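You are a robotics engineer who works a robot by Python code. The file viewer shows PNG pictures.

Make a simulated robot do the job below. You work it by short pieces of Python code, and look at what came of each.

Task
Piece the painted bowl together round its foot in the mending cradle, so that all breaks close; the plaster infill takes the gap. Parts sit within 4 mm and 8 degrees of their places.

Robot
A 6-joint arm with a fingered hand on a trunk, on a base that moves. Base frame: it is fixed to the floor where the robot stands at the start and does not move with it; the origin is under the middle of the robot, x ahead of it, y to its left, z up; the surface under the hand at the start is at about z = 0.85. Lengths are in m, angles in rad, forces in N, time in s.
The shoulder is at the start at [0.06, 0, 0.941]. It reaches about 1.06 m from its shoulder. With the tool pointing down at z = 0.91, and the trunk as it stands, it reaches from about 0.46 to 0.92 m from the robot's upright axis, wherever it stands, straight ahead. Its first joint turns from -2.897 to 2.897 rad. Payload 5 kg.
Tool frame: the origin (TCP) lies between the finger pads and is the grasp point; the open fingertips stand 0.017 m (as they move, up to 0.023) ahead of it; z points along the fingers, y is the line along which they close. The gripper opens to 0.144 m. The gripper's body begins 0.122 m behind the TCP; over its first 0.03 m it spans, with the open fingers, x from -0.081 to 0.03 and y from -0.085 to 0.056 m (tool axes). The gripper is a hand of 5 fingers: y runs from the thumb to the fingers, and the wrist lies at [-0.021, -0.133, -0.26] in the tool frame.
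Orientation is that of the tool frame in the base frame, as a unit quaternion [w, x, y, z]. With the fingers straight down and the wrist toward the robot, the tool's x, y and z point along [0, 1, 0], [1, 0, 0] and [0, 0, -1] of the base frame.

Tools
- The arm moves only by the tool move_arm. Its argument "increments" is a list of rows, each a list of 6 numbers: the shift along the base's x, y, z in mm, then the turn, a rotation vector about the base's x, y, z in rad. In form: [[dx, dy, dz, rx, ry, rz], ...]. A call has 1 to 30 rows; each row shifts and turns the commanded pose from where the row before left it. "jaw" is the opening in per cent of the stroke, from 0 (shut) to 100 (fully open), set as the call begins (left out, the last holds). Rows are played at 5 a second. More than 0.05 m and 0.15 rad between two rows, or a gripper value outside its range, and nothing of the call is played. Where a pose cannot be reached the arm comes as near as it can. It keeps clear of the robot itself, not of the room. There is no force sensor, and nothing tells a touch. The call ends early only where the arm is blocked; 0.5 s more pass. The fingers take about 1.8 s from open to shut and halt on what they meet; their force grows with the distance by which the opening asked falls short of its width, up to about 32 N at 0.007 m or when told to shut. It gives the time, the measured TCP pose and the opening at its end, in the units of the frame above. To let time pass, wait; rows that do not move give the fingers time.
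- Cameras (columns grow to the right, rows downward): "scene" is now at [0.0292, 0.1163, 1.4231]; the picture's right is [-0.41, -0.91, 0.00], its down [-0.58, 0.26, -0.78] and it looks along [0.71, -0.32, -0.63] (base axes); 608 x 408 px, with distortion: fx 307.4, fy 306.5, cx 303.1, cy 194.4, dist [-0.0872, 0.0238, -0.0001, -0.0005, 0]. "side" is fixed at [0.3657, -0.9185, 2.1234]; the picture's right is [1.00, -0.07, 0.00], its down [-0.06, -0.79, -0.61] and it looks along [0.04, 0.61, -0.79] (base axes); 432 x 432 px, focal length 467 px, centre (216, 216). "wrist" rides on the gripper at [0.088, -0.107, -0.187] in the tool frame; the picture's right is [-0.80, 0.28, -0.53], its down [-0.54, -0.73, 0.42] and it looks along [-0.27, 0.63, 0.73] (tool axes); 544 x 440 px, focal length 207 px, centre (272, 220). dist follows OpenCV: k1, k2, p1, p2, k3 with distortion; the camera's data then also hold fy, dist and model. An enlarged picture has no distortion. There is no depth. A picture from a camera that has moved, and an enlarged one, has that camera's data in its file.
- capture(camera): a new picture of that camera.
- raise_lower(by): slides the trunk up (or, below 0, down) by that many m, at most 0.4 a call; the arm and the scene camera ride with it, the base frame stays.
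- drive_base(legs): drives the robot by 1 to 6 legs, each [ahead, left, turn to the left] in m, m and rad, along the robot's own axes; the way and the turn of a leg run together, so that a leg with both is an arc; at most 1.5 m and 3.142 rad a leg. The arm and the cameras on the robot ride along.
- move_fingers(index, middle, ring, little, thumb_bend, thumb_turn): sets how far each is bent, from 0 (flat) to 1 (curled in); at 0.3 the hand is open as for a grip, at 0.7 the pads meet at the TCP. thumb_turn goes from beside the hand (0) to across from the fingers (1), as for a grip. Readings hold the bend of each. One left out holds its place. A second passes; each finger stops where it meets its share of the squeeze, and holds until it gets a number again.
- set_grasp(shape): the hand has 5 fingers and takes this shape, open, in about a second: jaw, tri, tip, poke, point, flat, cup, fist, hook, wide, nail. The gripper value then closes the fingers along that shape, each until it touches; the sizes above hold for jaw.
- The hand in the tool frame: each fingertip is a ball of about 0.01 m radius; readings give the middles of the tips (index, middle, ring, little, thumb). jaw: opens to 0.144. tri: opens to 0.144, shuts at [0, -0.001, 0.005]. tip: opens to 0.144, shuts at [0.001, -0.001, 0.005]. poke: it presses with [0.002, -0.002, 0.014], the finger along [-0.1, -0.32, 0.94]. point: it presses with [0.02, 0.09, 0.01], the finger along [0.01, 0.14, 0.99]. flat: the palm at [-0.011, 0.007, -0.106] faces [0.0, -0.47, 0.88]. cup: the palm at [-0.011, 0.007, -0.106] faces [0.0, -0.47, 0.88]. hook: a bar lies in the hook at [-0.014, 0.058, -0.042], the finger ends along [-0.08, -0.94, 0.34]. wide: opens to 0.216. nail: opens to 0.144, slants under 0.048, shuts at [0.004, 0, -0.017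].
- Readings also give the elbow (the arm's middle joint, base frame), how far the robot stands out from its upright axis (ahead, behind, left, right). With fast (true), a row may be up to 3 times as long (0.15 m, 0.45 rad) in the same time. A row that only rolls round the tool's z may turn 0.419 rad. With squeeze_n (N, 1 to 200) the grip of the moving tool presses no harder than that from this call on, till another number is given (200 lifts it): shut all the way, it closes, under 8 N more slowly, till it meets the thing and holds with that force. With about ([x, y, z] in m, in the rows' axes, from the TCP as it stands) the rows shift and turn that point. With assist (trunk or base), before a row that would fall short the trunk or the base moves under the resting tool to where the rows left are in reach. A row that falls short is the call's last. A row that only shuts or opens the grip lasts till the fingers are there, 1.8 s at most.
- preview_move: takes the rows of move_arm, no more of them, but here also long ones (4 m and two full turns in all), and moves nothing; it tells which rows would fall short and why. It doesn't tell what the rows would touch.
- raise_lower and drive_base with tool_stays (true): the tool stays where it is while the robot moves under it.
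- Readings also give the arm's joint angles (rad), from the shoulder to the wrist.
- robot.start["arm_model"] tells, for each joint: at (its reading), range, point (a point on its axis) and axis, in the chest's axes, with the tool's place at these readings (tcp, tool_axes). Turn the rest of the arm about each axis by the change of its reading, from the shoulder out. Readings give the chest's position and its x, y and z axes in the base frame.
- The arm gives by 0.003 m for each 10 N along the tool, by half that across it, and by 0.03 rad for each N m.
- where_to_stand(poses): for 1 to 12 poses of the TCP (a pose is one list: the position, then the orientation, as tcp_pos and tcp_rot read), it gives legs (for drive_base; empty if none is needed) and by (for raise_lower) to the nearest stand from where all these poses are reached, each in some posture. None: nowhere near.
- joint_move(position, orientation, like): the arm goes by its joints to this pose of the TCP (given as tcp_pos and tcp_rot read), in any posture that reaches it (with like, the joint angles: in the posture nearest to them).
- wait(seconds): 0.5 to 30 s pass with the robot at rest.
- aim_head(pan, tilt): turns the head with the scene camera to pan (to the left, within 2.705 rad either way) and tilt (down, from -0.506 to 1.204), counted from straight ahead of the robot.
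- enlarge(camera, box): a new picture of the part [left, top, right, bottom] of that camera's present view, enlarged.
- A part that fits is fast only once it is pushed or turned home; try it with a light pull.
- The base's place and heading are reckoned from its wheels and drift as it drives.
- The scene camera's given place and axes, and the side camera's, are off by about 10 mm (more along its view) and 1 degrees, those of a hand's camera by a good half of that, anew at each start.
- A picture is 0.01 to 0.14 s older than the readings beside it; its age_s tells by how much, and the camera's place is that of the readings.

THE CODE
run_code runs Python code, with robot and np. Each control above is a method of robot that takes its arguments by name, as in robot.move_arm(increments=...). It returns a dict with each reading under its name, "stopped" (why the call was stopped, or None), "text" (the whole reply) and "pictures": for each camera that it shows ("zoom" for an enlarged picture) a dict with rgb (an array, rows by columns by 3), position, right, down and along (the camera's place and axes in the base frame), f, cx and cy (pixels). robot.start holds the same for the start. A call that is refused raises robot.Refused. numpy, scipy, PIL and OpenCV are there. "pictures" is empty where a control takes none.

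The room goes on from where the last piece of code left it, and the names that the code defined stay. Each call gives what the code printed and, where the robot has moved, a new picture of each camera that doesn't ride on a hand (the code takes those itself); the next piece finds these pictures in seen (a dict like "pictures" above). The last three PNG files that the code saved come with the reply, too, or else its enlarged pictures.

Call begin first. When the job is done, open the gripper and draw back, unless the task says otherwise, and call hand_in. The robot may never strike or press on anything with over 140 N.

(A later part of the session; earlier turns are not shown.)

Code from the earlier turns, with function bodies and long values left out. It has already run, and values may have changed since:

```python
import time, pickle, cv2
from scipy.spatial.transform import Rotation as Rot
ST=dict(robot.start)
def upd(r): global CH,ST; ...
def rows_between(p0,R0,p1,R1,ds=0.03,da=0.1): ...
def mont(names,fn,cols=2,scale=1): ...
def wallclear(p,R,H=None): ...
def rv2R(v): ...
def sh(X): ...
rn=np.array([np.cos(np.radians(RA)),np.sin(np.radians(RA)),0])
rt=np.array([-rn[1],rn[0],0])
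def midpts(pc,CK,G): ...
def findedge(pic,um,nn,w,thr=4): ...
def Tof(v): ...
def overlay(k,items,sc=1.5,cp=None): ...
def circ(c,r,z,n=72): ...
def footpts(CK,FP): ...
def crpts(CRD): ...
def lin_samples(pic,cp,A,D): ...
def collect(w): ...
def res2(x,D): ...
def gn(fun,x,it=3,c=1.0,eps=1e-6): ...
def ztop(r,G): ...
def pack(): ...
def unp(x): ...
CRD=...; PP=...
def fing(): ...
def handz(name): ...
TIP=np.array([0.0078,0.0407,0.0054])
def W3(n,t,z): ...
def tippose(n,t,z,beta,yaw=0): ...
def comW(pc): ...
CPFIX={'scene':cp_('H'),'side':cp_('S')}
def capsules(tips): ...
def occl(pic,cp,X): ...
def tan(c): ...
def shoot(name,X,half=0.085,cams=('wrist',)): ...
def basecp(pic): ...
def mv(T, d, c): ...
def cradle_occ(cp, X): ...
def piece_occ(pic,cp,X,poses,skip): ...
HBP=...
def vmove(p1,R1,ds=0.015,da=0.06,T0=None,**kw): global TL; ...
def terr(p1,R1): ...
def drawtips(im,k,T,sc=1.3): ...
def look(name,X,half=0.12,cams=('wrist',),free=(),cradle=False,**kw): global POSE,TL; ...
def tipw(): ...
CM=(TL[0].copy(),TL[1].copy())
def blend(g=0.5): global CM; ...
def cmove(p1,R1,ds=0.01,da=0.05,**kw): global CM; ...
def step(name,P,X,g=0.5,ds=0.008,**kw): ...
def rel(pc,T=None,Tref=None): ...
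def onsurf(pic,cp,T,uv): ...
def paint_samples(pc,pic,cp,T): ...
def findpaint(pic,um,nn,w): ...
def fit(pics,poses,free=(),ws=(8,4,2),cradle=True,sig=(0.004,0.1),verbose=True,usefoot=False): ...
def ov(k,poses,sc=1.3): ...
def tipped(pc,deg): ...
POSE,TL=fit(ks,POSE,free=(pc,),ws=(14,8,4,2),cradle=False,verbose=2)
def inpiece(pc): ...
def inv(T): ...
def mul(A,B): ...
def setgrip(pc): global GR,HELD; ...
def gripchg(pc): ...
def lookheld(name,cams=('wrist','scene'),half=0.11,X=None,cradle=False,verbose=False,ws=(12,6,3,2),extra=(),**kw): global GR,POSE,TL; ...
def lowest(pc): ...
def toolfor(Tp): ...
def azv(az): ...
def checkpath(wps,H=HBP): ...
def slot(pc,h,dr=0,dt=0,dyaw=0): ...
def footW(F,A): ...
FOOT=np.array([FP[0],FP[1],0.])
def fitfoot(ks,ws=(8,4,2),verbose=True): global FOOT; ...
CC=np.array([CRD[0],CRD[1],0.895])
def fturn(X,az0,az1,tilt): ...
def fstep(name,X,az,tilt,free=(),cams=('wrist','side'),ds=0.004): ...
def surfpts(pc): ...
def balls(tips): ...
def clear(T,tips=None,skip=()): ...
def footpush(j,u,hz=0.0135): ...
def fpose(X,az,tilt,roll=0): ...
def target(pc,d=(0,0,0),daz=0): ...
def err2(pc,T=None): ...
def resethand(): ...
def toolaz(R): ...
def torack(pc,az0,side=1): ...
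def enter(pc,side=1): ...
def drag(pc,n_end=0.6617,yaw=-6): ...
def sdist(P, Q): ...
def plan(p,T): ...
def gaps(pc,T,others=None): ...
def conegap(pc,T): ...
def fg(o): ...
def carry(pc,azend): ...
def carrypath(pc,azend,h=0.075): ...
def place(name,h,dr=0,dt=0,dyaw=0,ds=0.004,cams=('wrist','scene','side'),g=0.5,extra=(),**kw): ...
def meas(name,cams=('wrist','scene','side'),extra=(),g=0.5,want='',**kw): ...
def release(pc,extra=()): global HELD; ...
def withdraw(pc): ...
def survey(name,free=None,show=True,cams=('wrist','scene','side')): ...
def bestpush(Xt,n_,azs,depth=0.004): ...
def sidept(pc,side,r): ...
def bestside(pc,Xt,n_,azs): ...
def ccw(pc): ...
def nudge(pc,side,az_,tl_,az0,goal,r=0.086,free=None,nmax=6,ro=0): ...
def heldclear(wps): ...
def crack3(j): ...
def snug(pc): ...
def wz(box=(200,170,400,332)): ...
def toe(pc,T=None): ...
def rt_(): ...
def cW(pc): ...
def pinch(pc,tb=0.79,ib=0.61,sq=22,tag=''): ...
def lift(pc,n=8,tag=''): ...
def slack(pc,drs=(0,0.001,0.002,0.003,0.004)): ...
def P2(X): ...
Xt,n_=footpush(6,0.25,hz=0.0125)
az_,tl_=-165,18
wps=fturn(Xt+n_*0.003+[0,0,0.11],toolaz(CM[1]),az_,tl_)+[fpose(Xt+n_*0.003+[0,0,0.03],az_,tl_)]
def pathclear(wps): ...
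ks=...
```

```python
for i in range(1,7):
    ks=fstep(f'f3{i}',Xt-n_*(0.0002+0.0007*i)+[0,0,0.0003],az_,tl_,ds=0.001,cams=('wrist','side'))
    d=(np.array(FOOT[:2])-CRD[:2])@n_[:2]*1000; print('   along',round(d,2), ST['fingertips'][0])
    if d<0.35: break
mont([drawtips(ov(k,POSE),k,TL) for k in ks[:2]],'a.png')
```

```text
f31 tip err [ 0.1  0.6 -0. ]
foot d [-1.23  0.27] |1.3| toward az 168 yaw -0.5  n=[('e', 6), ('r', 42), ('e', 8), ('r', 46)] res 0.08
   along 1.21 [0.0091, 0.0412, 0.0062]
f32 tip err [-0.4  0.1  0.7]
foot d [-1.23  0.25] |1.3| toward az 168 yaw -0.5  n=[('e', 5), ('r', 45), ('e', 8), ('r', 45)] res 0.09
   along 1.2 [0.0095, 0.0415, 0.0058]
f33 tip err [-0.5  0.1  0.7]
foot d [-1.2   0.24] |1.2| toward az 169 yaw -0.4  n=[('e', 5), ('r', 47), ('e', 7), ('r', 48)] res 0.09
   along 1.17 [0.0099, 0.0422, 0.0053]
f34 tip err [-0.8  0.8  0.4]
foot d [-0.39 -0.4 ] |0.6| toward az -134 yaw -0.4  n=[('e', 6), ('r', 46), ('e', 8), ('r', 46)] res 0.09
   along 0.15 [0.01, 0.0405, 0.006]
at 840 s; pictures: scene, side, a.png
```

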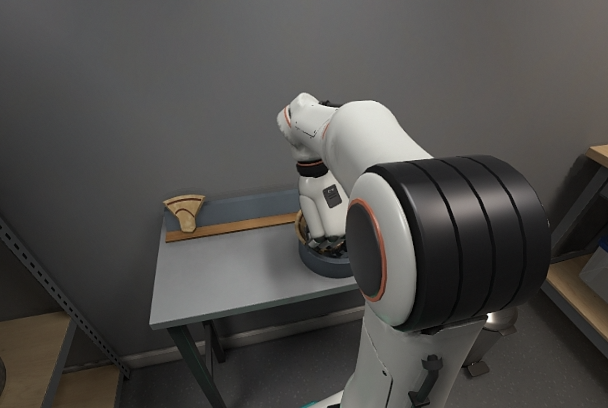

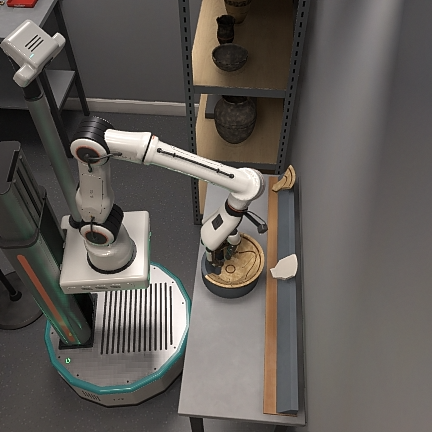

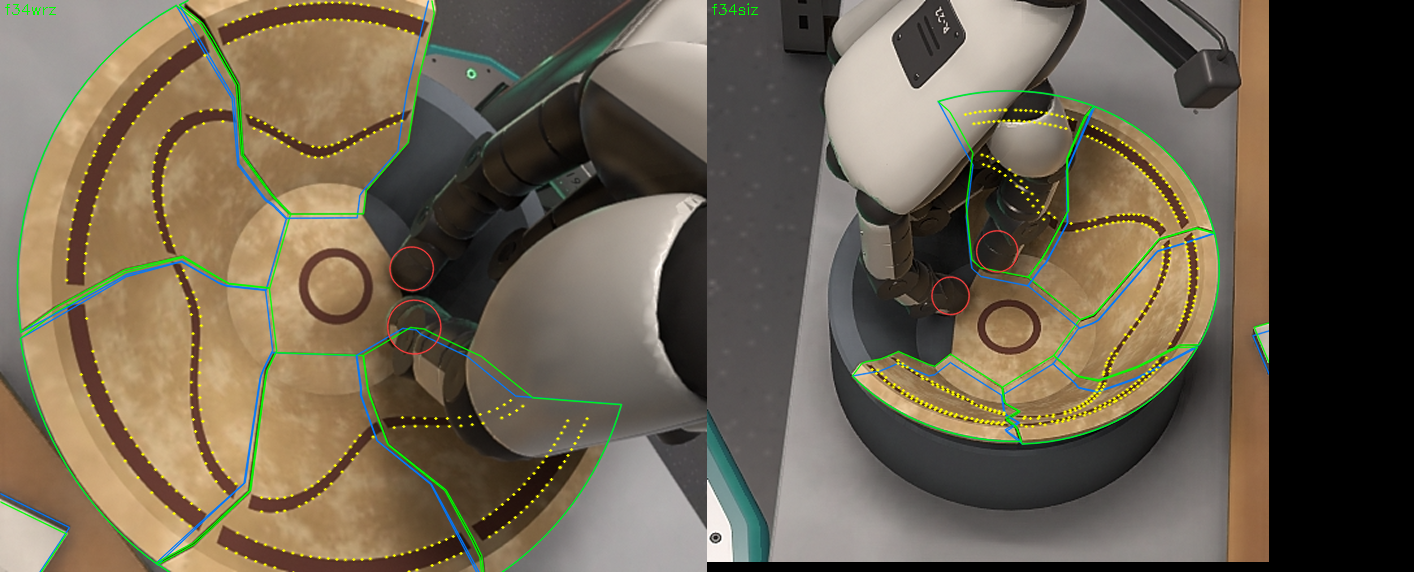

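```python
cmove(CM[0]+n_*0.003+[0,0,0.002],CM[1],ds=0.002); cmove(CM[0]+[0,0,0.03],CM[1],ds=0.01); cmove(CM[0]+[0,0,0.06],CM[1],ds=0.015)
ks=survey('s6b')
mont([ov(k,POSE) for k in ks[:2]],'a.png')
Xt,n_=sidept(6,'R',0.086); r_=bestside(6,Xt,n_,range(-225,-89,15))
```

```text
foot d [-0.06 -0.46] |0.5| toward az -98 yaw -0.6  n=[('e', 12), ('r', 46), ('r', 48), ('e', 11), ('r', 46)] res 0.12
pc5 d(rad,ccw,z) [-0.5 -0.  -0.2] rot(rad,ccw,z) [-0.6  0.3 -0.5] max 0.8 {'foot': -0.2, 4: -0.0}
pc4 d(rad,ccw,z) [-0.3 -0.3 -0.2] rot(rad,ccw,z) [ 0.1 -0.1 -0.1] max 0.6 {'foot': 0.2, 5: -0.0, 1: 0.2}
pc1 d(rad,ccw,z) [-0.3 -0.8 -0.8] rot(rad,ccw,z) [-1.1  0.2 -0.4] max 1.7 {'foot': -0.3, 4: 0.2, 2: -0.2}
pc2 d(rad,ccw,z) [ 0.3 -0.4  0.2] rot(rad,ccw,z) [-0.3 -0.9 -0.1] max 1.1 {'foot': 0.4, 1: -0.2, 6: 1.0}
pc6 d(rad,ccw,z) [ 0.1 -0.9  0.5] rot(rad,ccw,z) [-0.  -0.8 -0.6] max 1.7 {'foot': 0.2, 2: 1.0}
(6.7, -195, 0, 0, 6.9, {'cradle': (6.7, 'idx')}) (array([ 0.4189,  0.2705,  0.    ,  1.5927, -1.066 ,  2.4754,  2.0163]), np.float64(1.755967729214095e-08))
(6.7, -180, 0, 0, 5.6, {'cradle': (6.7, 'idx')}) (array([ 0.3388,  0.2188,  0.    ,  1.6603, -1.1159,  2.3924,  1.8989]), np.float64(1.1820714371245154e-12))
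(6.0, -165, 0, 0, 4.0, {'cradle': (6.7, 'idx')}) (array([ 0.2634,  0.1474,  0.    ,  1.75  , -1.1427,  2.2787,  1.8043]), np.float64(1.3157787693925112e-09))
(6.1, -210, 10, 0, 4.1, {'cradle': (6.8, 'idx')}) (array([ 0.4995,  0.1508,  0.    ,  1.6809, -0.7844,  2.2299,  2.3703]), np.float64(2.6344829133585098e-09))
(6.8, -195, 10, 0, 8.8, {'cradle': (6.8, 'idx')}) (array([ 0.4345,  0.1228,  0.    ,  1.7149, -0.8623,  2.2094,  2.1894]), np.float64(3.180013831292023e-14))
at 844 s; pictures: scene, side, a.png
```

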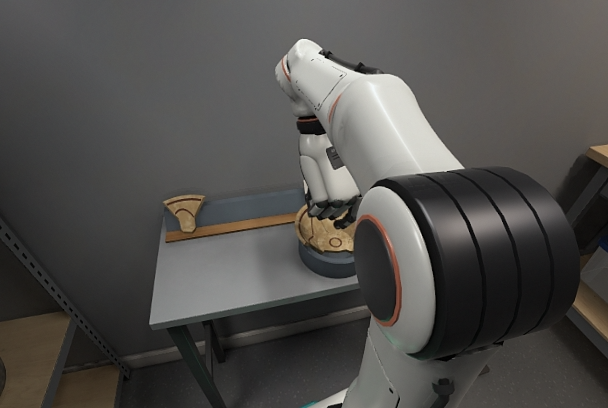

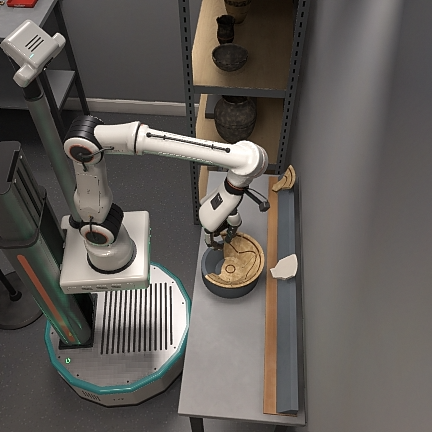

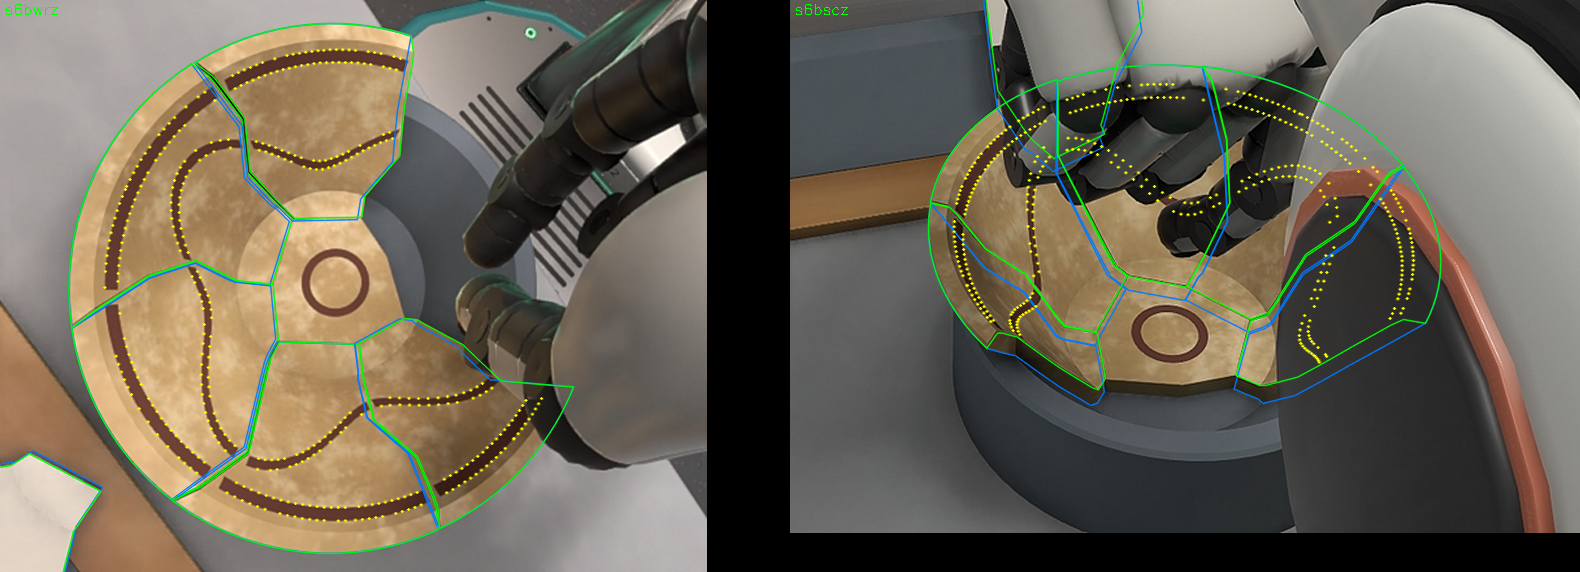

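```python
ks=nudge(6,'R',-195,10,-165,lambda: ccw(6)>0.55,free=(6,2),nmax=7)
ks=survey('s6c')
mont([ov(k,POSE) for k in ks[:2]],'a.png')
```

```text
path: ik err 0.0 max joint step 0.07 wall 0.112 min q2 0.0 end q [ 0.4328  0.1004  0.      1.6681 -0.939   2.3264  2.1093]
n1 tip err [-0.3 -1.   0.5]
foot d [-0.07 -0.32] |0.3| toward az -102 yaw -0.5  n=[('e', 6), ('r', 46), ('e', 1), ('r', 39)] res 0.12
n20 tip err [ 0.1 -1.1  0.5] pc6 d(rad,ccw,z) [ 0.1 -0.8 -0.2] rot(rad,ccw,z) [ 0.2  0.2 -0.5] max 1.3 pc2 d(rad,ccw,z) [ 0.2 -0.5  0.1] rot(rad,ccw,z) [ 0.  -0.  -0.1] max 0.6
foot d [-0.18 -0.33] |0.4| toward az -118 yaw -0.6  n=[('e', 5), ('r', 47), ('r', 44), ('e', 1), ('r', 33)] res 0.11
n21 tip err [ 0.2 -0.8 -0. ] pc6 d(rad,ccw,z) [ 0.  -0.4 -0.3] rot(rad,ccw,z) [ 0.1  0.2 -0.1] max 0.7 pc2 d(rad,ccw,z) [ 0.2 -0.5  0.1] rot(rad,ccw,z) [-0.   0.  -0.1] max 0.6
foot d [-0.18 -0.32] |0.4| toward az -119 yaw -0.7  n=[('e', 6), ('r', 45), ('r', 45), ('r', 34)] res 0.12
n22 tip err [-0.4 -0.3 -0.1] pc6 d(rad,ccw,z) [ 0.  -0.4 -0.3] rot(rad,ccw,z) [-0.1  0.2 -0. ] max 0.6 pc2 d(rad,ccw,z) [ 0.1 -0.4 -0.2] rot(rad,ccw,z) [ 0.1  0.  -0.2] max 0.6
foot d [-0.15 -0.32] |0.4| toward az -115 yaw -0.7  n=[('e', 6), ('r', 45), ('r', 48), ('r', 33)] res 0.11
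n23 tip err [ 0.2  0.2 -0.3] pc6 d(rad,ccw,z) [ 0.1 -0.1 -0.2] rot(rad,ccw,z) [-0.1  0.2  0.2] max 0.4 pc2 d(rad,ccw,z) [ 0.  -0.4 -0.4] rot(rad,ccw,z) [ 0.   0.1 -0. ] max 0.6
foot d [-0.14 -0.36] |0.4| toward az -112 yaw -0.7  n=[('e', 5), ('r', 46), ('r', 46), ('r', 31)] res 0.13
n24 tip err [-0.1  0.3 -0.6] pc6 d(rad,ccw,z) [ 0.2  0.1 -0.1] rot(rad,ccw,z) [-0.3  0.1  0.3] max 0.6 pc2 d(rad,ccw,z) [ 0.  -0.5 -0.6] rot(rad,ccw,z) [ 0.4 -0.  -0.5] max 1.4
foot d [-0.15 -0.35] |0.4| toward az -114 yaw -0.7  n=[('e', 3), ('r', 46), ('r', 46), ('r', 27)] res 0.13
n25 tip err [-0.5 -0.3  0.1] pc6 d(rad,ccw,z) [ 0.2  0.6 -0. ] rot(rad,ccw,z) [-0.2  0.   0.7] max 1.2 pc2 d(rad,ccw,z) [-0.  -0.3 -1.3] rot(rad,ccw,z) [ 1.1 -0.2 -0.9] max 2.4
foot d [-0.23 -0.3 ] |0.4| toward az -128 yaw -0.6  n=[('e', 2), ('r', 45), ('r', 45), ('r', 27)] res 0.12
foot d [-0.12 -0.26] |0.3| toward az -116 yaw -0.4  n=[('e', 12), ('r', 41), ('r', 46), ('e', 12), ('r', 48)] res 0.10
pc5 d(rad,ccw,z) [-0.2 -0.  -0.4] rot(rad,ccw,z) [ 0.1 -0.4  0.4] max 0.7 {'foot': 0.4, 4: 0.0}
pc4 d(rad,ccw,z) [-0.3 -0.1 -0.1] rot(rad,ccw,z) [0.3 0.  0.2] max 0.5 {'foot': 0.0, 5: 0.0, 1: 0.4}
pc1 d(rad,ccw,z) [-0.2 -0.6 -0. ] rot(rad,ccw,z) [-0.7  0.3 -0.2] max 1.1 {'foot': -0.2, 4: 0.4, 2: -0.7}
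pc2 d(rad,ccw,z) [ 0.1 -0.1 -0. ] rot(rad,ccw,z) [ 0.4 -0.3 -0. ] max 0.6 {'foot': 0.2, 1: -0.7, 6: -1.3}
pc6 d(rad,ccw,z) [0.1 0.7 0.2] rot(rad,ccw,z) [-0.4 -0.1  0.9] max 1.5 {'foot': -0.2, 2: -1.3}
at 858 s; pictures: scene, side, a.png
```

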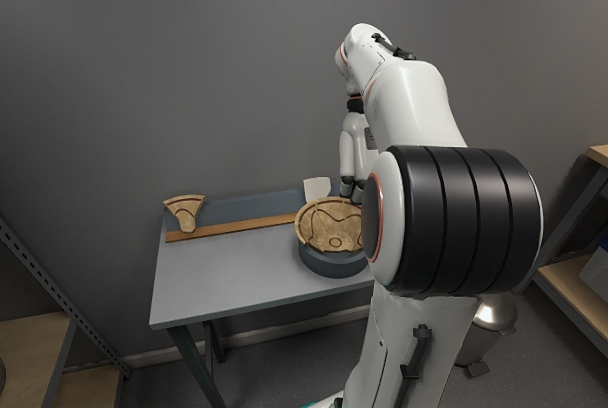

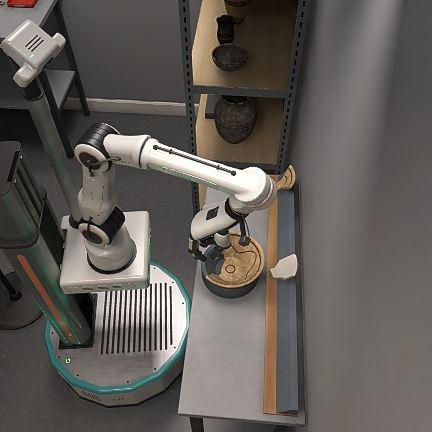

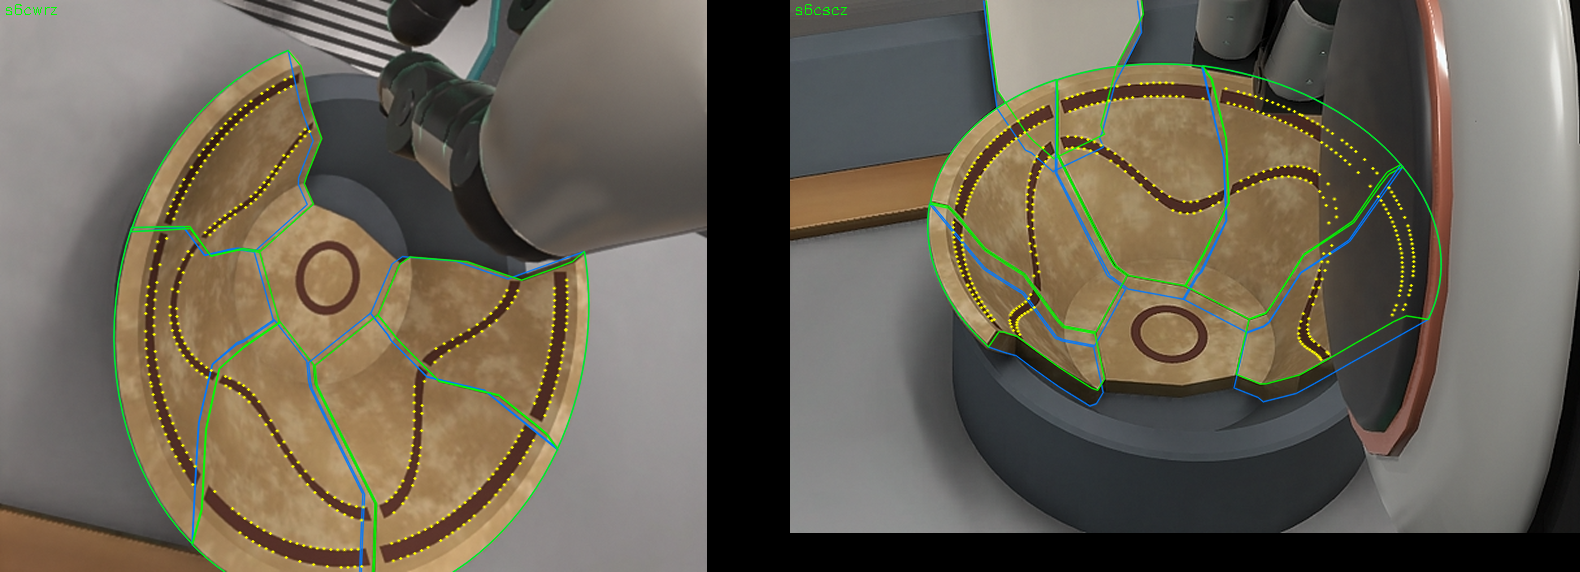

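```python
s=seen['side']['rgb']; c_=seen['scene']['rgb']
mont([cv2.resize(s[0:260,140:340],None,fx=3,fy=3,interpolation=cv2.INTER_CUBIC),cv2.resize(np.clip(c_[150:408,0:260].astype(float)*1.8,0,255).astype(np.uint8),None,fx=3,fy=3,interpolation=cv2.INTER_CUBIC)],'a.png')
print(sh(comW(0)),sh(comW(3)))
```

```text
[0.6427 0.2661 0.8971] [ 0.64   -0.0875  0.8944]
at 858 s; pictures: a.png
```

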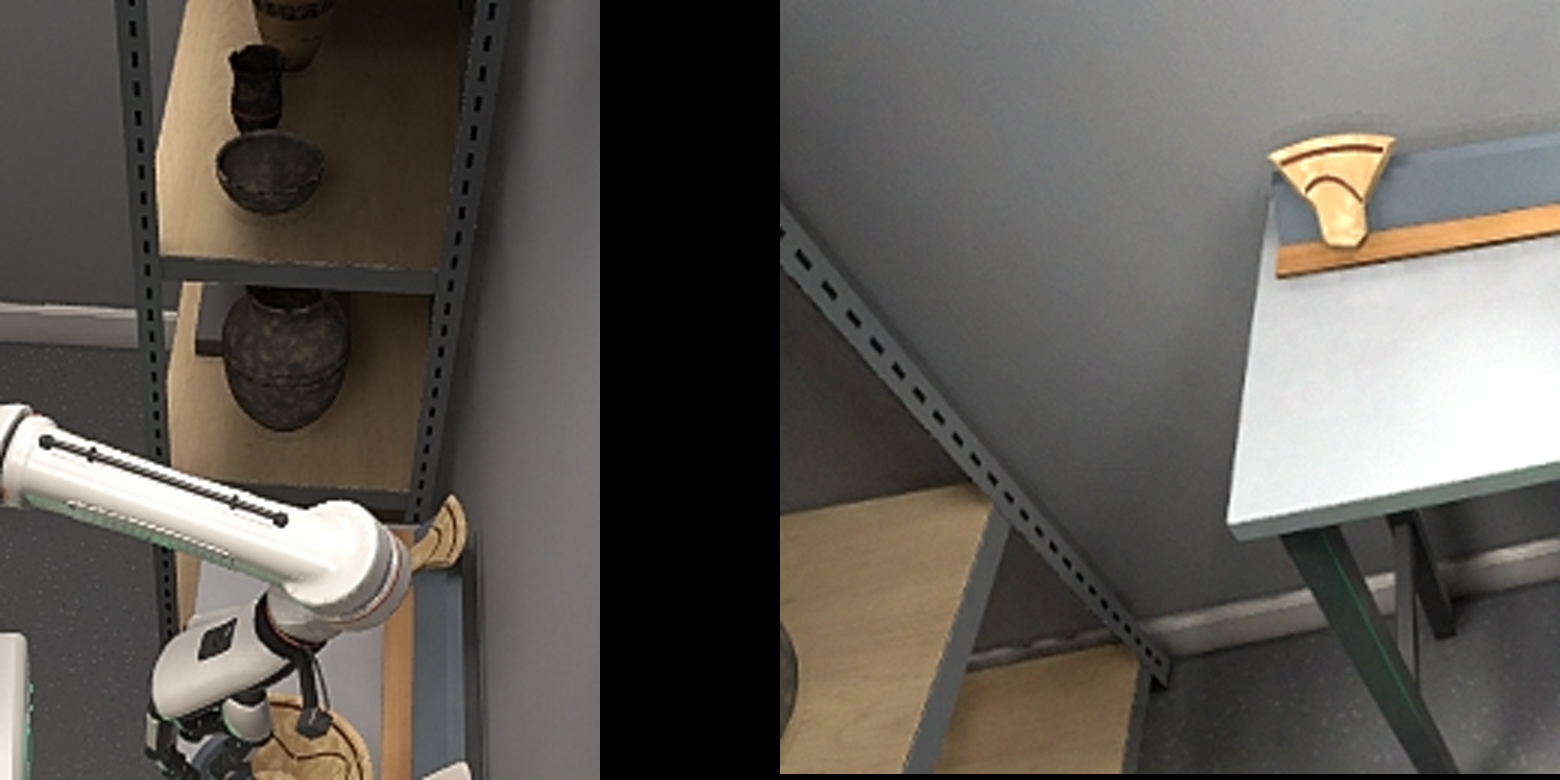

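```python
p=seen['scene']; K=np.array([[307.4,0,303.1],[0,306.5,194.4],[0,0,1]]); D=np.array([-0.0872,0.0238,-0.0001,-0.0005,0])
cp=CPFIX['scene']
def ray(u,v):
    x=cv2.undistortPoints(np.array([[[u,v]]],float),K,D)[0,0]; return cp[1]@np.r_[x,1]
d=ray((1168-780)/3,150+688/3); print('post foot',sh(cp[0]+d*(-cp[0][2]/d[2])))
for u,v in ((0,150+195/3),((1000-780)/3,150+455/3)):
    d=ray(u,v); s_=(0.66-cp[0]@rn)/(d@rn); print('post',sh(cp[0]+d*s_))
d=ray((1232-780)/3,150+522/3); print('table corner',sh(cp[0]+d*((0.85-cp[0][2])/d[2])))
```

```text
post foot [0.6447 0.7118 0.    ]
post [0.66   0.6877 0.9581]
post [0.66   0.6838 0.5858]
table corner [0.3676 0.337  0.85  ]
at 858 s; pictures: none, as the robot has not moved
```

```python
pc=0
cmove(CM[0]+[0,0,0.015],CM[1],ds=0.01)
upd(robot.move_fingers(thumb_bend=0.6)); upd(robot.wait(seconds=1)); fing()
print(toolaz(CM[1]), sh(CM[0]+CM[1]@TIP))
torack(0,-195)
upd(robot.wait(seconds=0.5)); ks=look('p0a0',comW(0),cams=('wrist','scene','side'),free=(0,),verbose=False); print(rel(0)); blend(0.8); print(sh(tipw())); fing()
mont([drawtips(ov(k,{0:POSE[0]}),k,TL) for k in ks[:2]],'a.png')
```

```text
861.2 [0.53, 1.0, 1.0, 1.0, 0.59, 1.0] 0.0555 I [0.0079, 0.0403, 0.0058] T [0.0005, -0.0294, 0.0045] M [-0.0143, -0.0098, -0.0822]
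-195.04020656625454 [ 0.3996 -0.1393  1.0191]
path: ik err 0.0 max joint step 0.13 wall 0.015 min q2 -0.17 end q [-0.4542  0.0365  0.      1.9    -1.1298  0.6971  1.0775]
com shift(n,t,z) [ 0.3 -1.1 -0. ] rot(n,t,z) [-0.4  0.1 -0.2]
[0.6681 0.2941 0.9737]
873.4 [0.53, 1.0, 1.0, 1.0, 0.59, 1.0] 0.0555 I [0.0079, 0.0403, 0.0058] T [0.0005, -0.0294, 0.0045] M [-0.0143, -0.0098, -0.0822]
at 873 s; pictures: scene, side, a.png
```

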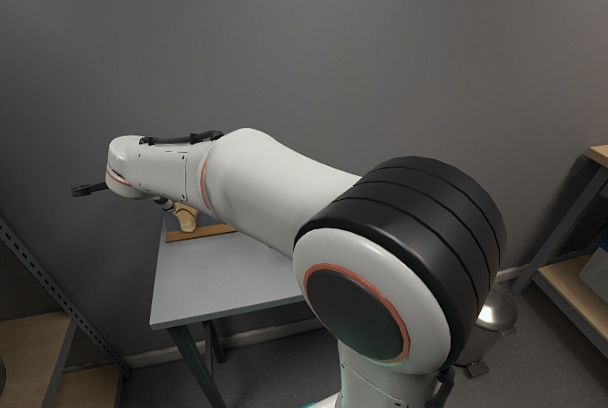

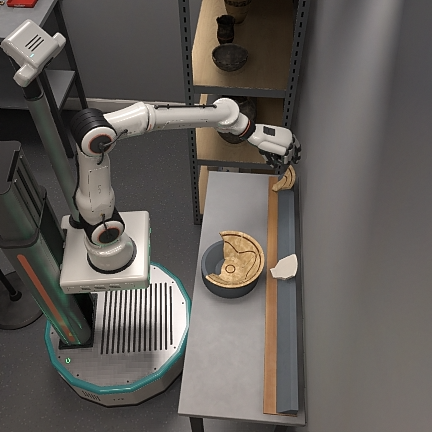

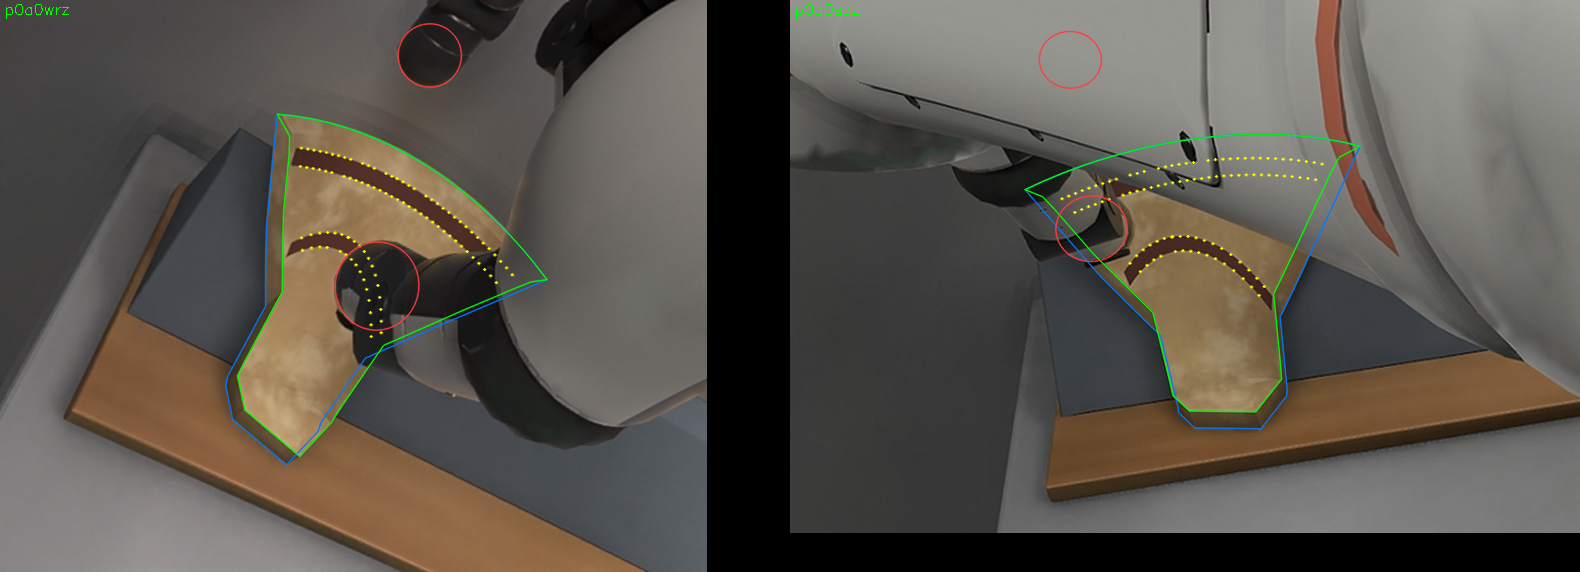

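```python
ks=enter(0)
mont([drawtips(ov(k,{0:POSE[0]}),k,TL) for k in ks[:2]],'a.png')
```

```text
hover [0.6682 0.2941 0.9737]
p0b tip [0.6788 0.2974 0.9544] err mm [-0.2  1.3 -0.6] deg [-0.16 -0.12 -0.02]
p0d tip [0.6807 0.2966 0.9413] err mm [-0.5  0.5 -0.7] deg [-0.05  0.36 -0.03]
p0e tip [0.6809 0.2962 0.9283] err mm [-0.3  0.1  0.3] deg [-0.11 -0.09  0.09]
p0f tip [0.6792 0.2945 0.9143] err mm [0.7 0.5 0.5] deg [ 0.09  0.05 -0.01]
p0h tip [0.6795 0.2655 0.9147] err mm [-0.  -0.6  1.5] deg [ 0.1  -0.03  0.01]
com shift(n,t,z) [-0.  -1.9  0.3] rot(n,t,z) [-0.1 -0.4 -1.3] index: below rim 9.0 out 13.2 daz 1.3 | thumb: below rim 57.6 out -35.6 daz -10.4
878.7 [0.53, 1.0, 1.0, 1.0, 0.59, 1.0] 0.0555 I [0.0079, 0.0403, 0.0058] T [0.0005, -0.0294, 0.0045] M [-0.0143, -0.0098, -0.0822]
at 879 s; pictures: scene, side, a.png
```

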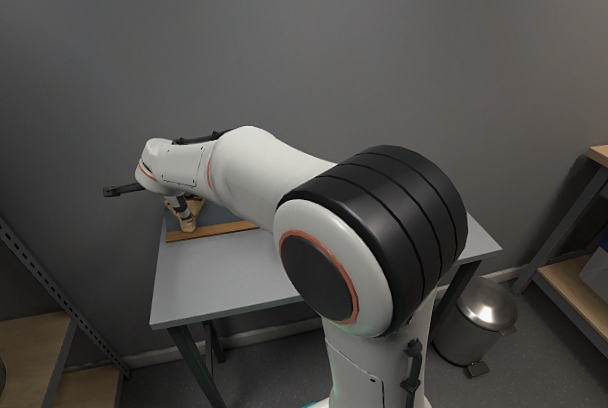

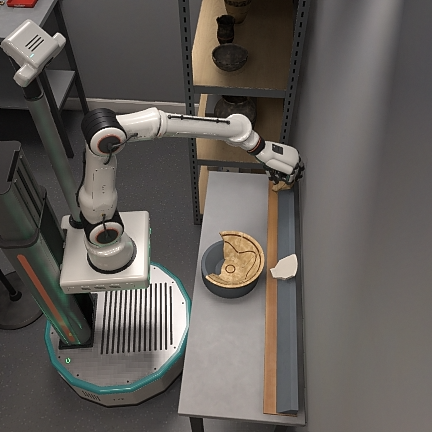

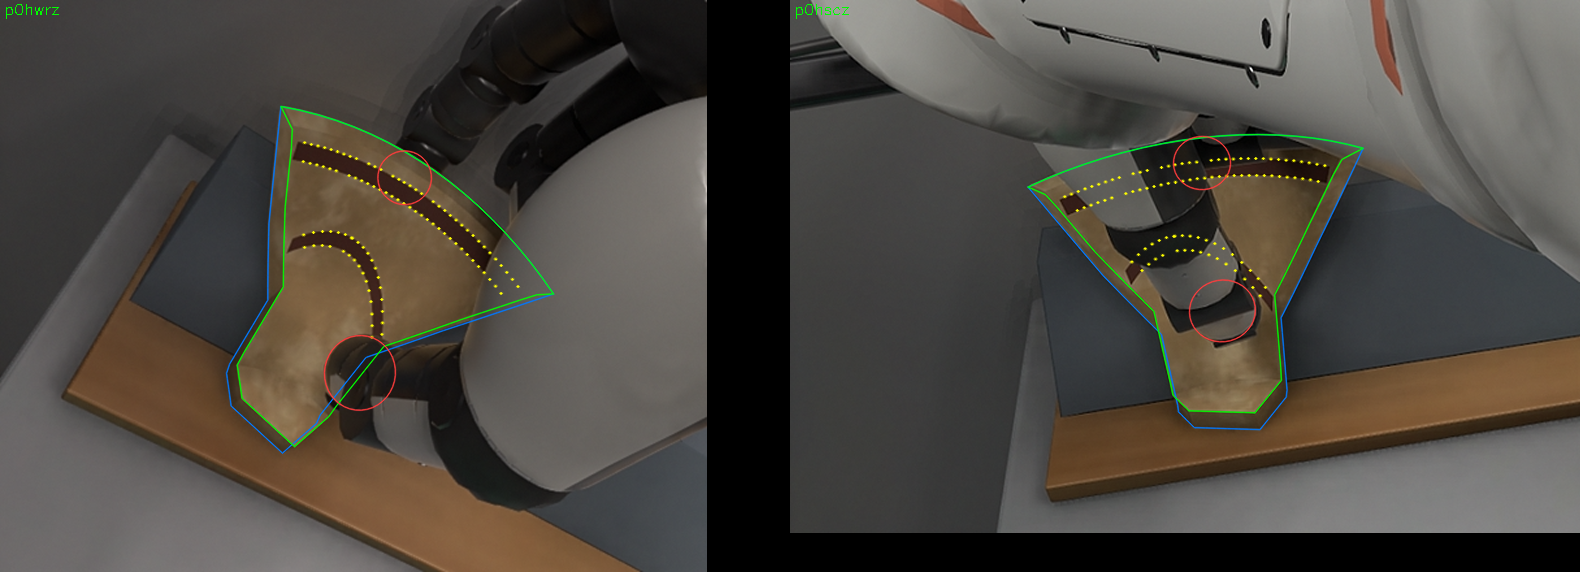

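```python
def drag(pc,n_end=0.6635,yaw=-8):
    for i,(n,z,b,y) in enumerate(((0.6745,0.9132,7,0),(0.669,0.9133,3,yaw/3),(0.665,0.9134,0,yaw*2/3),(n_end,0.9135,-4,yaw))):
        tc=cW(pc)@rt; Xc=cW(pc)
        old=tipw().copy(); cmove(*tippose(n,tc,z,b,y),ds=0.002,da=0.03); upd(robot.wait(seconds=0.5))
        POSE[pc]=(POSE[pc][0]+rn*(n-old@rn)*(0.5 if i==0 else 0.9),POSE[pc][1])
        ks=look(f'p{pc}i{i}',Xc,free=(pc,),cams=('wrist','scene','side'),ws=(14,10,6,3,2),verbose=False); blend(); print(sh(tipw()),rel(pc),inpiece(pc))
        if abs(np.degrees(Rot.from_matrix(POSE[pc][1]@Tof(PP[pc])[1].T).magnitude()))>12: print('turned'); break
    fing(); return ks
ks=drag(0); print(toe(0))
mont([drawtips(ov(k,{0:POSE[0]}),k,TL) for k in ks[:2]],'a.png')
```

```text
[0.6747 0.2645 0.9134] com shift(n,t,z) [-2.9 -2.2  0.6] rot(n,t,z) [ 0.1 -0.4 -1.7] index: below rim 11.6 out 12.1 daz 1.3 | thumb: below rim 58.2 out -37.6 daz -12.7
[0.6691 0.2634 0.9118] com shift(n,t,z) [-7.6 -2.6 -0.2] rot(n,t,z) [-0.   1.5 -1.5] index: below rim 10.9 out 10.7 daz 1.3 | thumb: below rim 57.3 out -41.3 daz -8.4
[0.6645 0.2636 0.9134] com shift(n,t,z) [-11.4  -2.9   0.8] rot(n,t,z) [ 0.1 -0.5 -1.7] index: below rim 11.1 out 11.4 daz 1.4 | thumb: below rim 53.3 out -45.5 daz -2.6
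[0.6649 0.2633 0.914 ] com shift(n,t,z) [-11.1  -3.    0.4] rot(n,t,z) [ 0.   0.  -2.6] index: below rim 10.1 out 10.6 daz 1.5 | thumb: below rim 48.8 out -48.9 daz 2.1
885.1 [0.53, 1.0, 1.0, 1.0, 0.59, 1.0] 0.0566 I [0.0088, 0.0411, 0.0045] T [0.0005, -0.0294, 0.0045] M [-0.0143, -0.0098, -0.0822]
lowest [0.6016 0.2467 0.8581] n 0.5879..0.6632
at 885 s; pictures: scene, side, a.png
```

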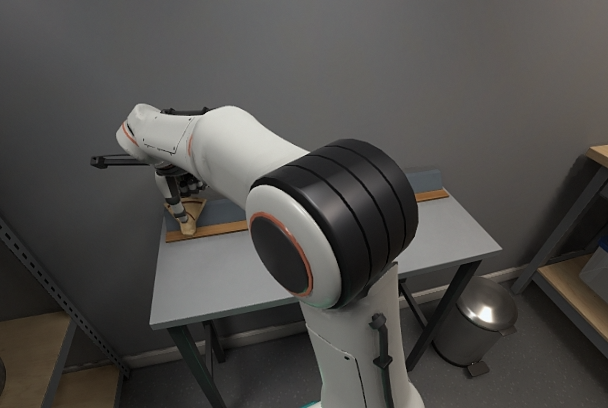

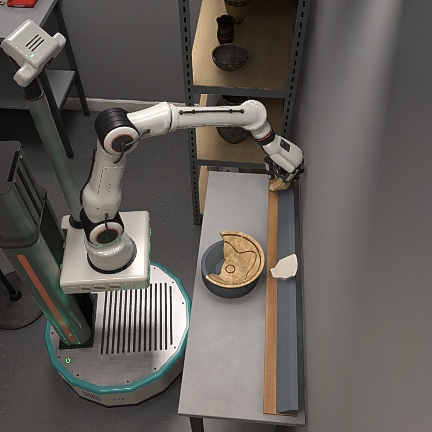

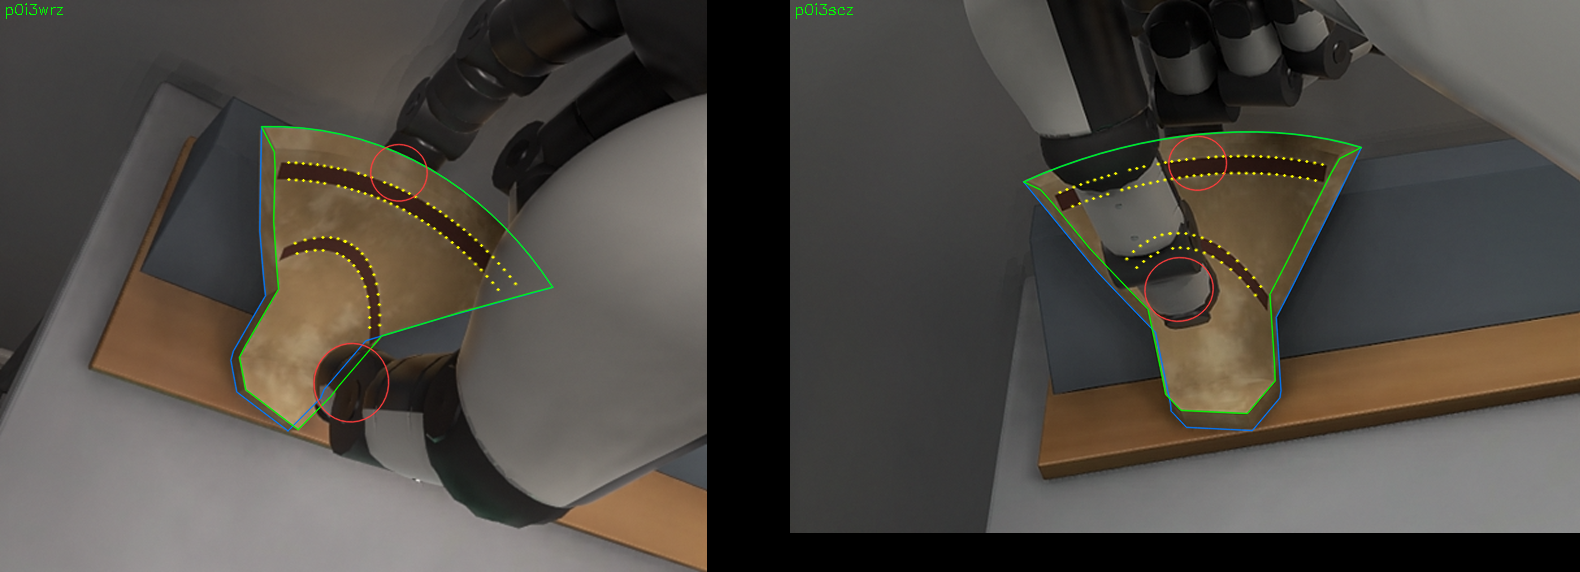

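```python
blend(0.8)
cmove(*tippose(0.6630,cW(0)@rt,0.9115,-4,-8),ds=0.0015); upd(robot.wait(seconds=0.5))
ks=look('p0j',cW(0),cams=('wrist','scene','side'),free=(0,),ws=(14,10,5,2),verbose=False); blend(); print(rel(0),toe(0),inpiece(0),rt_(),wallclear(*TL,HBP))
```

```text
com shift(n,t,z) [-12.7  -2.8   0.6] rot(n,t,z) [ 0.  -0.6 -1.9] lowest [0.5867 0.2551 0.8579] n 0.5867..0.6611 index: below rim 12.8 out 10.5 daz 0.7 | thumb: below rim 49.8 out -47.2 daz 2.7 [0.662  0.2633 0.9133] 0.004006690177231098
at 887 s; pictures: scene, side, 2376_zoom.png, 2378_zoom.png, 2380_zoom.png
```

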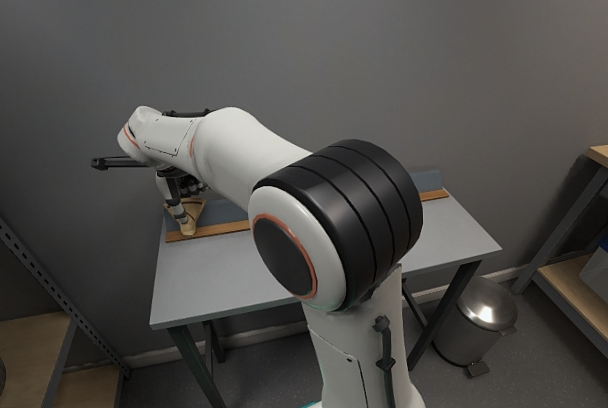

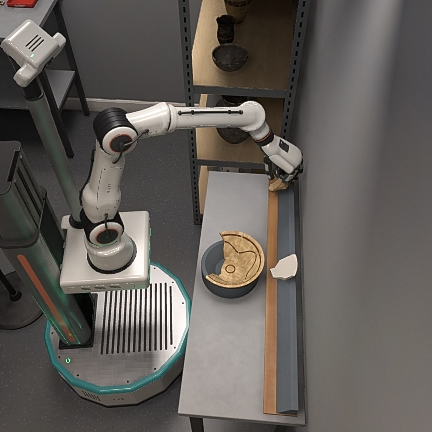

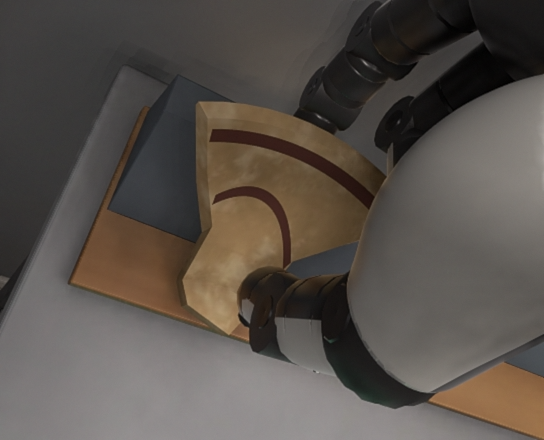

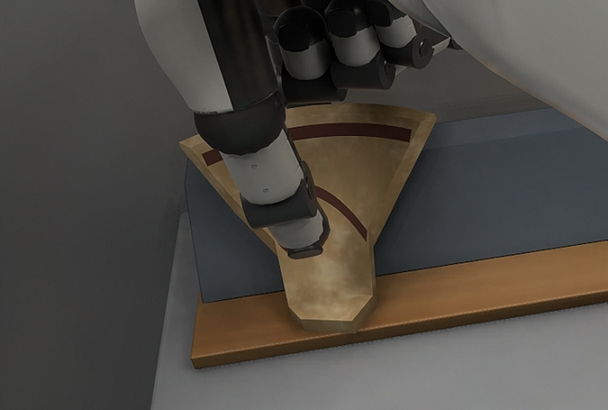

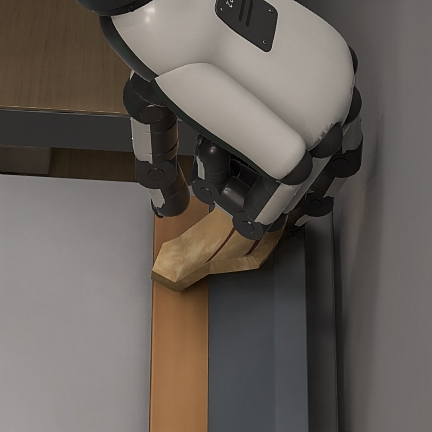

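```python
cmove(CM[0]+[0,0,-0.0008],CM[1],ds=0.001)
ks=pinch(0)
ks=lift(0,8)
mont([drawtips(ov(k,{0:POSE[0]}),k,TL) for k in ks[:2]],'a.png')
```

```text
891.4 [0.54, 1.0, 1.0, 1.0, 0.75, 1.0] 0.025 I [0.0091, 0.0386, 0.005] T [0.002, 0.0, -0.0003] M [-0.0143, -0.0098, -0.0822]
893.7 [0.54, 1.0, 1.0, 1.0, 0.78, 1.0] 0.0144 I [0.0091, 0.0386, 0.005] T [0.0048, 0.012, -0.0046] M [-0.0143, -0.0098, -0.0822]
896.4 [0.54, 1.0, 1.0, 1.0, 0.77, 1.0] 0.0146 I [0.0088, 0.0383, 0.0066] T [0.0051, 0.0117, -0.0057] M [-0.0143, -0.0098, -0.0822]
com shift(n,t,z) [-14.4  -3.1   0.3] rot(n,t,z) [-0.1 -0.4 -2.1] index: below rim 13.1 out 11.2 daz 1.1 | thumb: below rim 17.6 out -18.0 daz 0.8
901.4 [0.55, 1.0, 1.0, 1.0, 0.79, 1.0] 0.0118 I [0.0085, 0.0349, 0.0068] T [0.0044, 0.0124, -0.0051] M [-0.0149, -0.0101, -0.0817]
com shift(n,t,z) [-16.4  -2.4   0.3] rot(n,t,z) [-0.  -0.2 -0.8] index: below rim 13.6 out 9.6 daz 0.9 | thumb: below rim 16.4 out -16.0 daz 0.2
p0v0 in-hand change com [-0.  -0.7 -0.1] rot [-1.6  0.3 -0.1] | index: below rim 14.4 out 10.0 daz 1.4 | thumb: below rim 17.6 out -17.8 daz 0.2
    com shift(n,t,z) [-18.6  -2.6   1.2] rot(n,t,z) [-0.1 -1.3 -0.7] 0.858 [0.56, 1.0, 1.0, 1.0, 0.75, 1.0] [0.0093, 0.0335, 0.0068] [0.004, 0.0087, -0.0053]
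p0v1 in-hand change com [-0.1  2.9  3.2] rot [-3.6 -0.5  0.1] | index: below rim 15.3 out 8.2 daz 1.5 | thumb: below rim 16.1 out -16.9 daz 0.6
    com shift(n,t,z) [-15.3  -3.    3.5] rot(n,t,z) [-1.1 -4.7 -0.8] 0.8579 [0.55, 1.0, 1.0, 1.0, 0.74, 1.0] [0.009, 0.0333, 0.0082] [0.0048, 0.0112, -0.0032]
p0v2 in-hand change com [0.2 1.8 1.8] rot [-2.9  0.4  0.9] | index: below rim 15.3 out 7.3 daz 1.7 | thumb: below rim 14.7 out -17.9 daz 0.6
    com shift(n,t,z) [-14.1  -3.4   5.6] rot(n,t,z) [-1.2 -7.9 -1.7] 0.8579 [0.55, 1.0, 1.0, 1.0, 0.74, 1.0] [0.009, 0.0333, 0.0082] [0.0048, 0.0112, -0.0032]
p0v3 in-hand change com [0.1 1.4 0.7] rot [-3.5  0.4 -0.5] | index: below rim 16.0 out 7.4 daz 1.6 | thumb: below rim 13.9 out -17.6 daz 0.6
    com shift(n,t,z) [-12.1  -3.2   7.4] rot(n,t,z) [ -1.2 -11.3  -1.3] 0.8576 [0.56, 1.0, 1.0, 1.0, 0.74, 1.0] [0.009, 0.0333, 0.0082] [0.0048, 0.0112, -0.0032]
p0v4 in-hand change com [-0.1  0.6  0.7] rot [-0.9  0.3 -0.7] | index: below rim 15.7 out 7.1 daz 1.6 | thumb: below rim 13.3 out -18.0 daz 0.8
    com shift(n,t,z) [-10.5  -2.8   9.3] rot(n,t,z) [ -0.9 -12.2  -0.7] 0.8588 [0.56, 1.0, 1.0, 1.0, 0.74, 1.0] [0.009, 0.0333, 0.0082] [0.0048, 0.0112, -0.0032]
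p0v5 in-hand change com [ 0.  -0.1 -0.2] rot [-0.1 -0.   0.2] | index: below rim 15.9 out 7.3 daz 1.6 | thumb: below rim 13.4 out -17.8 daz 0.7
    com shift(n,t,z) [-11.1  -2.8  14.3] rot(n,t,z) [ -1.  -12.3  -0.8] 0.8638 [0.56, 1.0, 1.0, 1.0, 0.74, 1.0] [0.009, 0.0333, 0.0082] [0.0048, 0.0112, -0.0032]
913.3 [0.56, 1.0, 1.0, 1.0, 0.74, 1.0] 0.0097 I [0.009, 0.0333, 0.0082] T [0.0048, 0.0112, -0.0032] M [-0.0147, -0.0105, -0.0798]
at 913 s; pictures: scene, side, a.png
```

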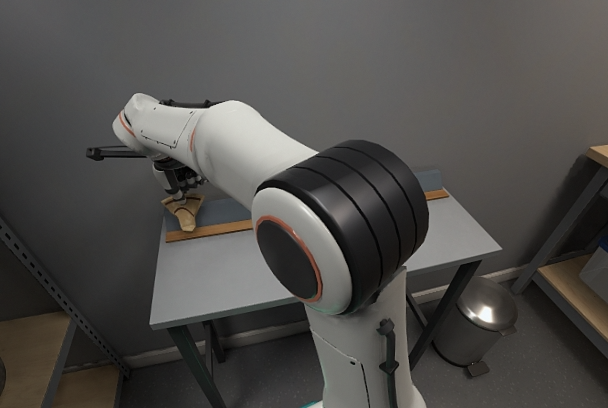

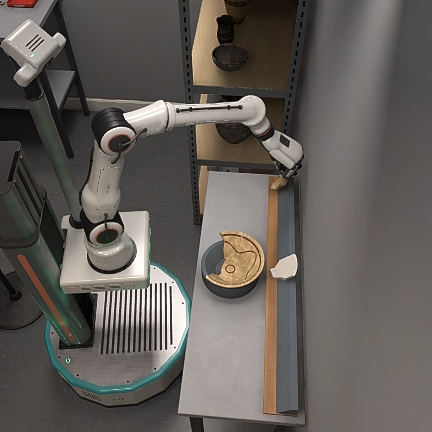

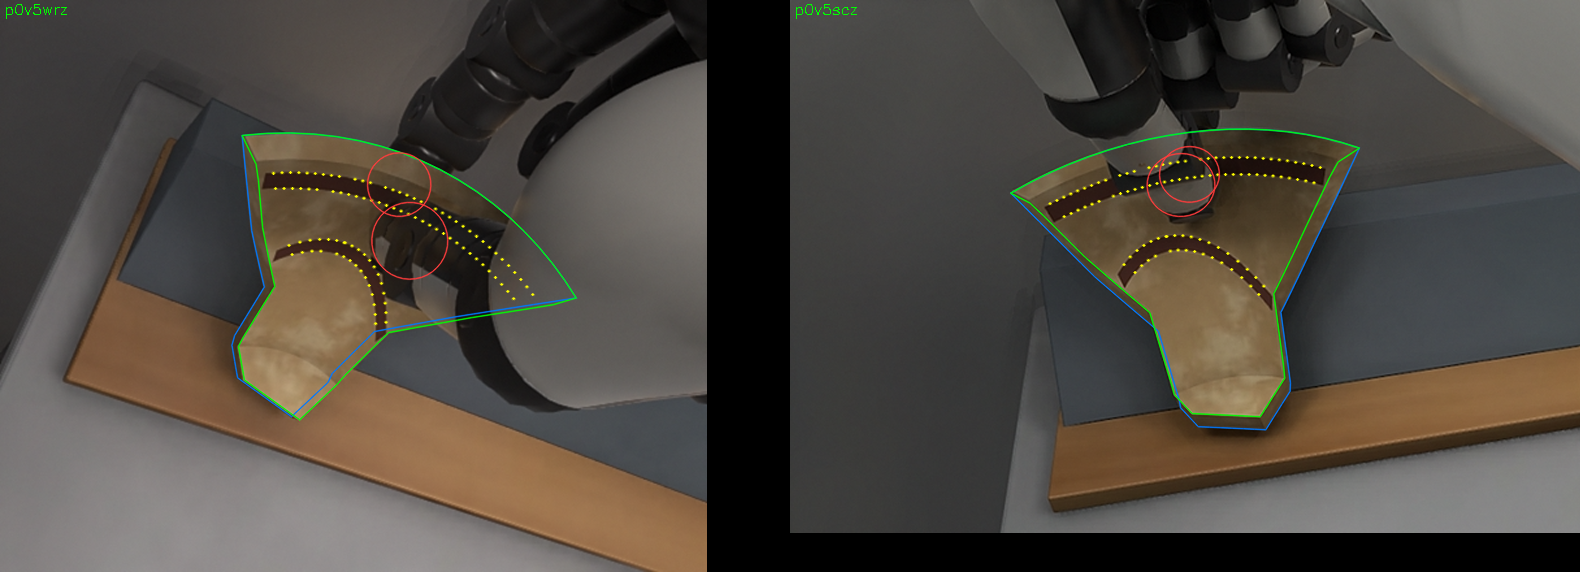

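```python
blend(); wps=carrypath(0,-175.5,0.085); checkpath(wps); heldclear(wps); print(clear(toolfor(slot(0,0)),skip=(0,)))
for w in wps: print(sh(w[0]+w[1]@TIP),round(toolaz(w[1]),1))
```

```text
path: ik err 0.0 max joint step 0.08 wall 0.009 min q2 -0.11 end q [ 0.3708 -0.1104  0.      1.7467 -0.9813  2.3556  1.9324]
held piece clearance (0.0136, 5) hand (88.6, 'cradle', 'idx')
{'cradle': (np.float64(4.8), 'idx')}
[0.655  0.2634 0.9552] -17.1
[0.623  0.2634 1.0202] -17.1
[0.5604 0.1697 1.0166] -58.6
[0.4979 0.0759 1.013 ] -100.1
[ 0.4353 -0.0179  1.0095] -141.6
[ 0.3727 -0.1116  1.0059] -183.1
at 913 s; pictures: none, as the robot has not moved
```

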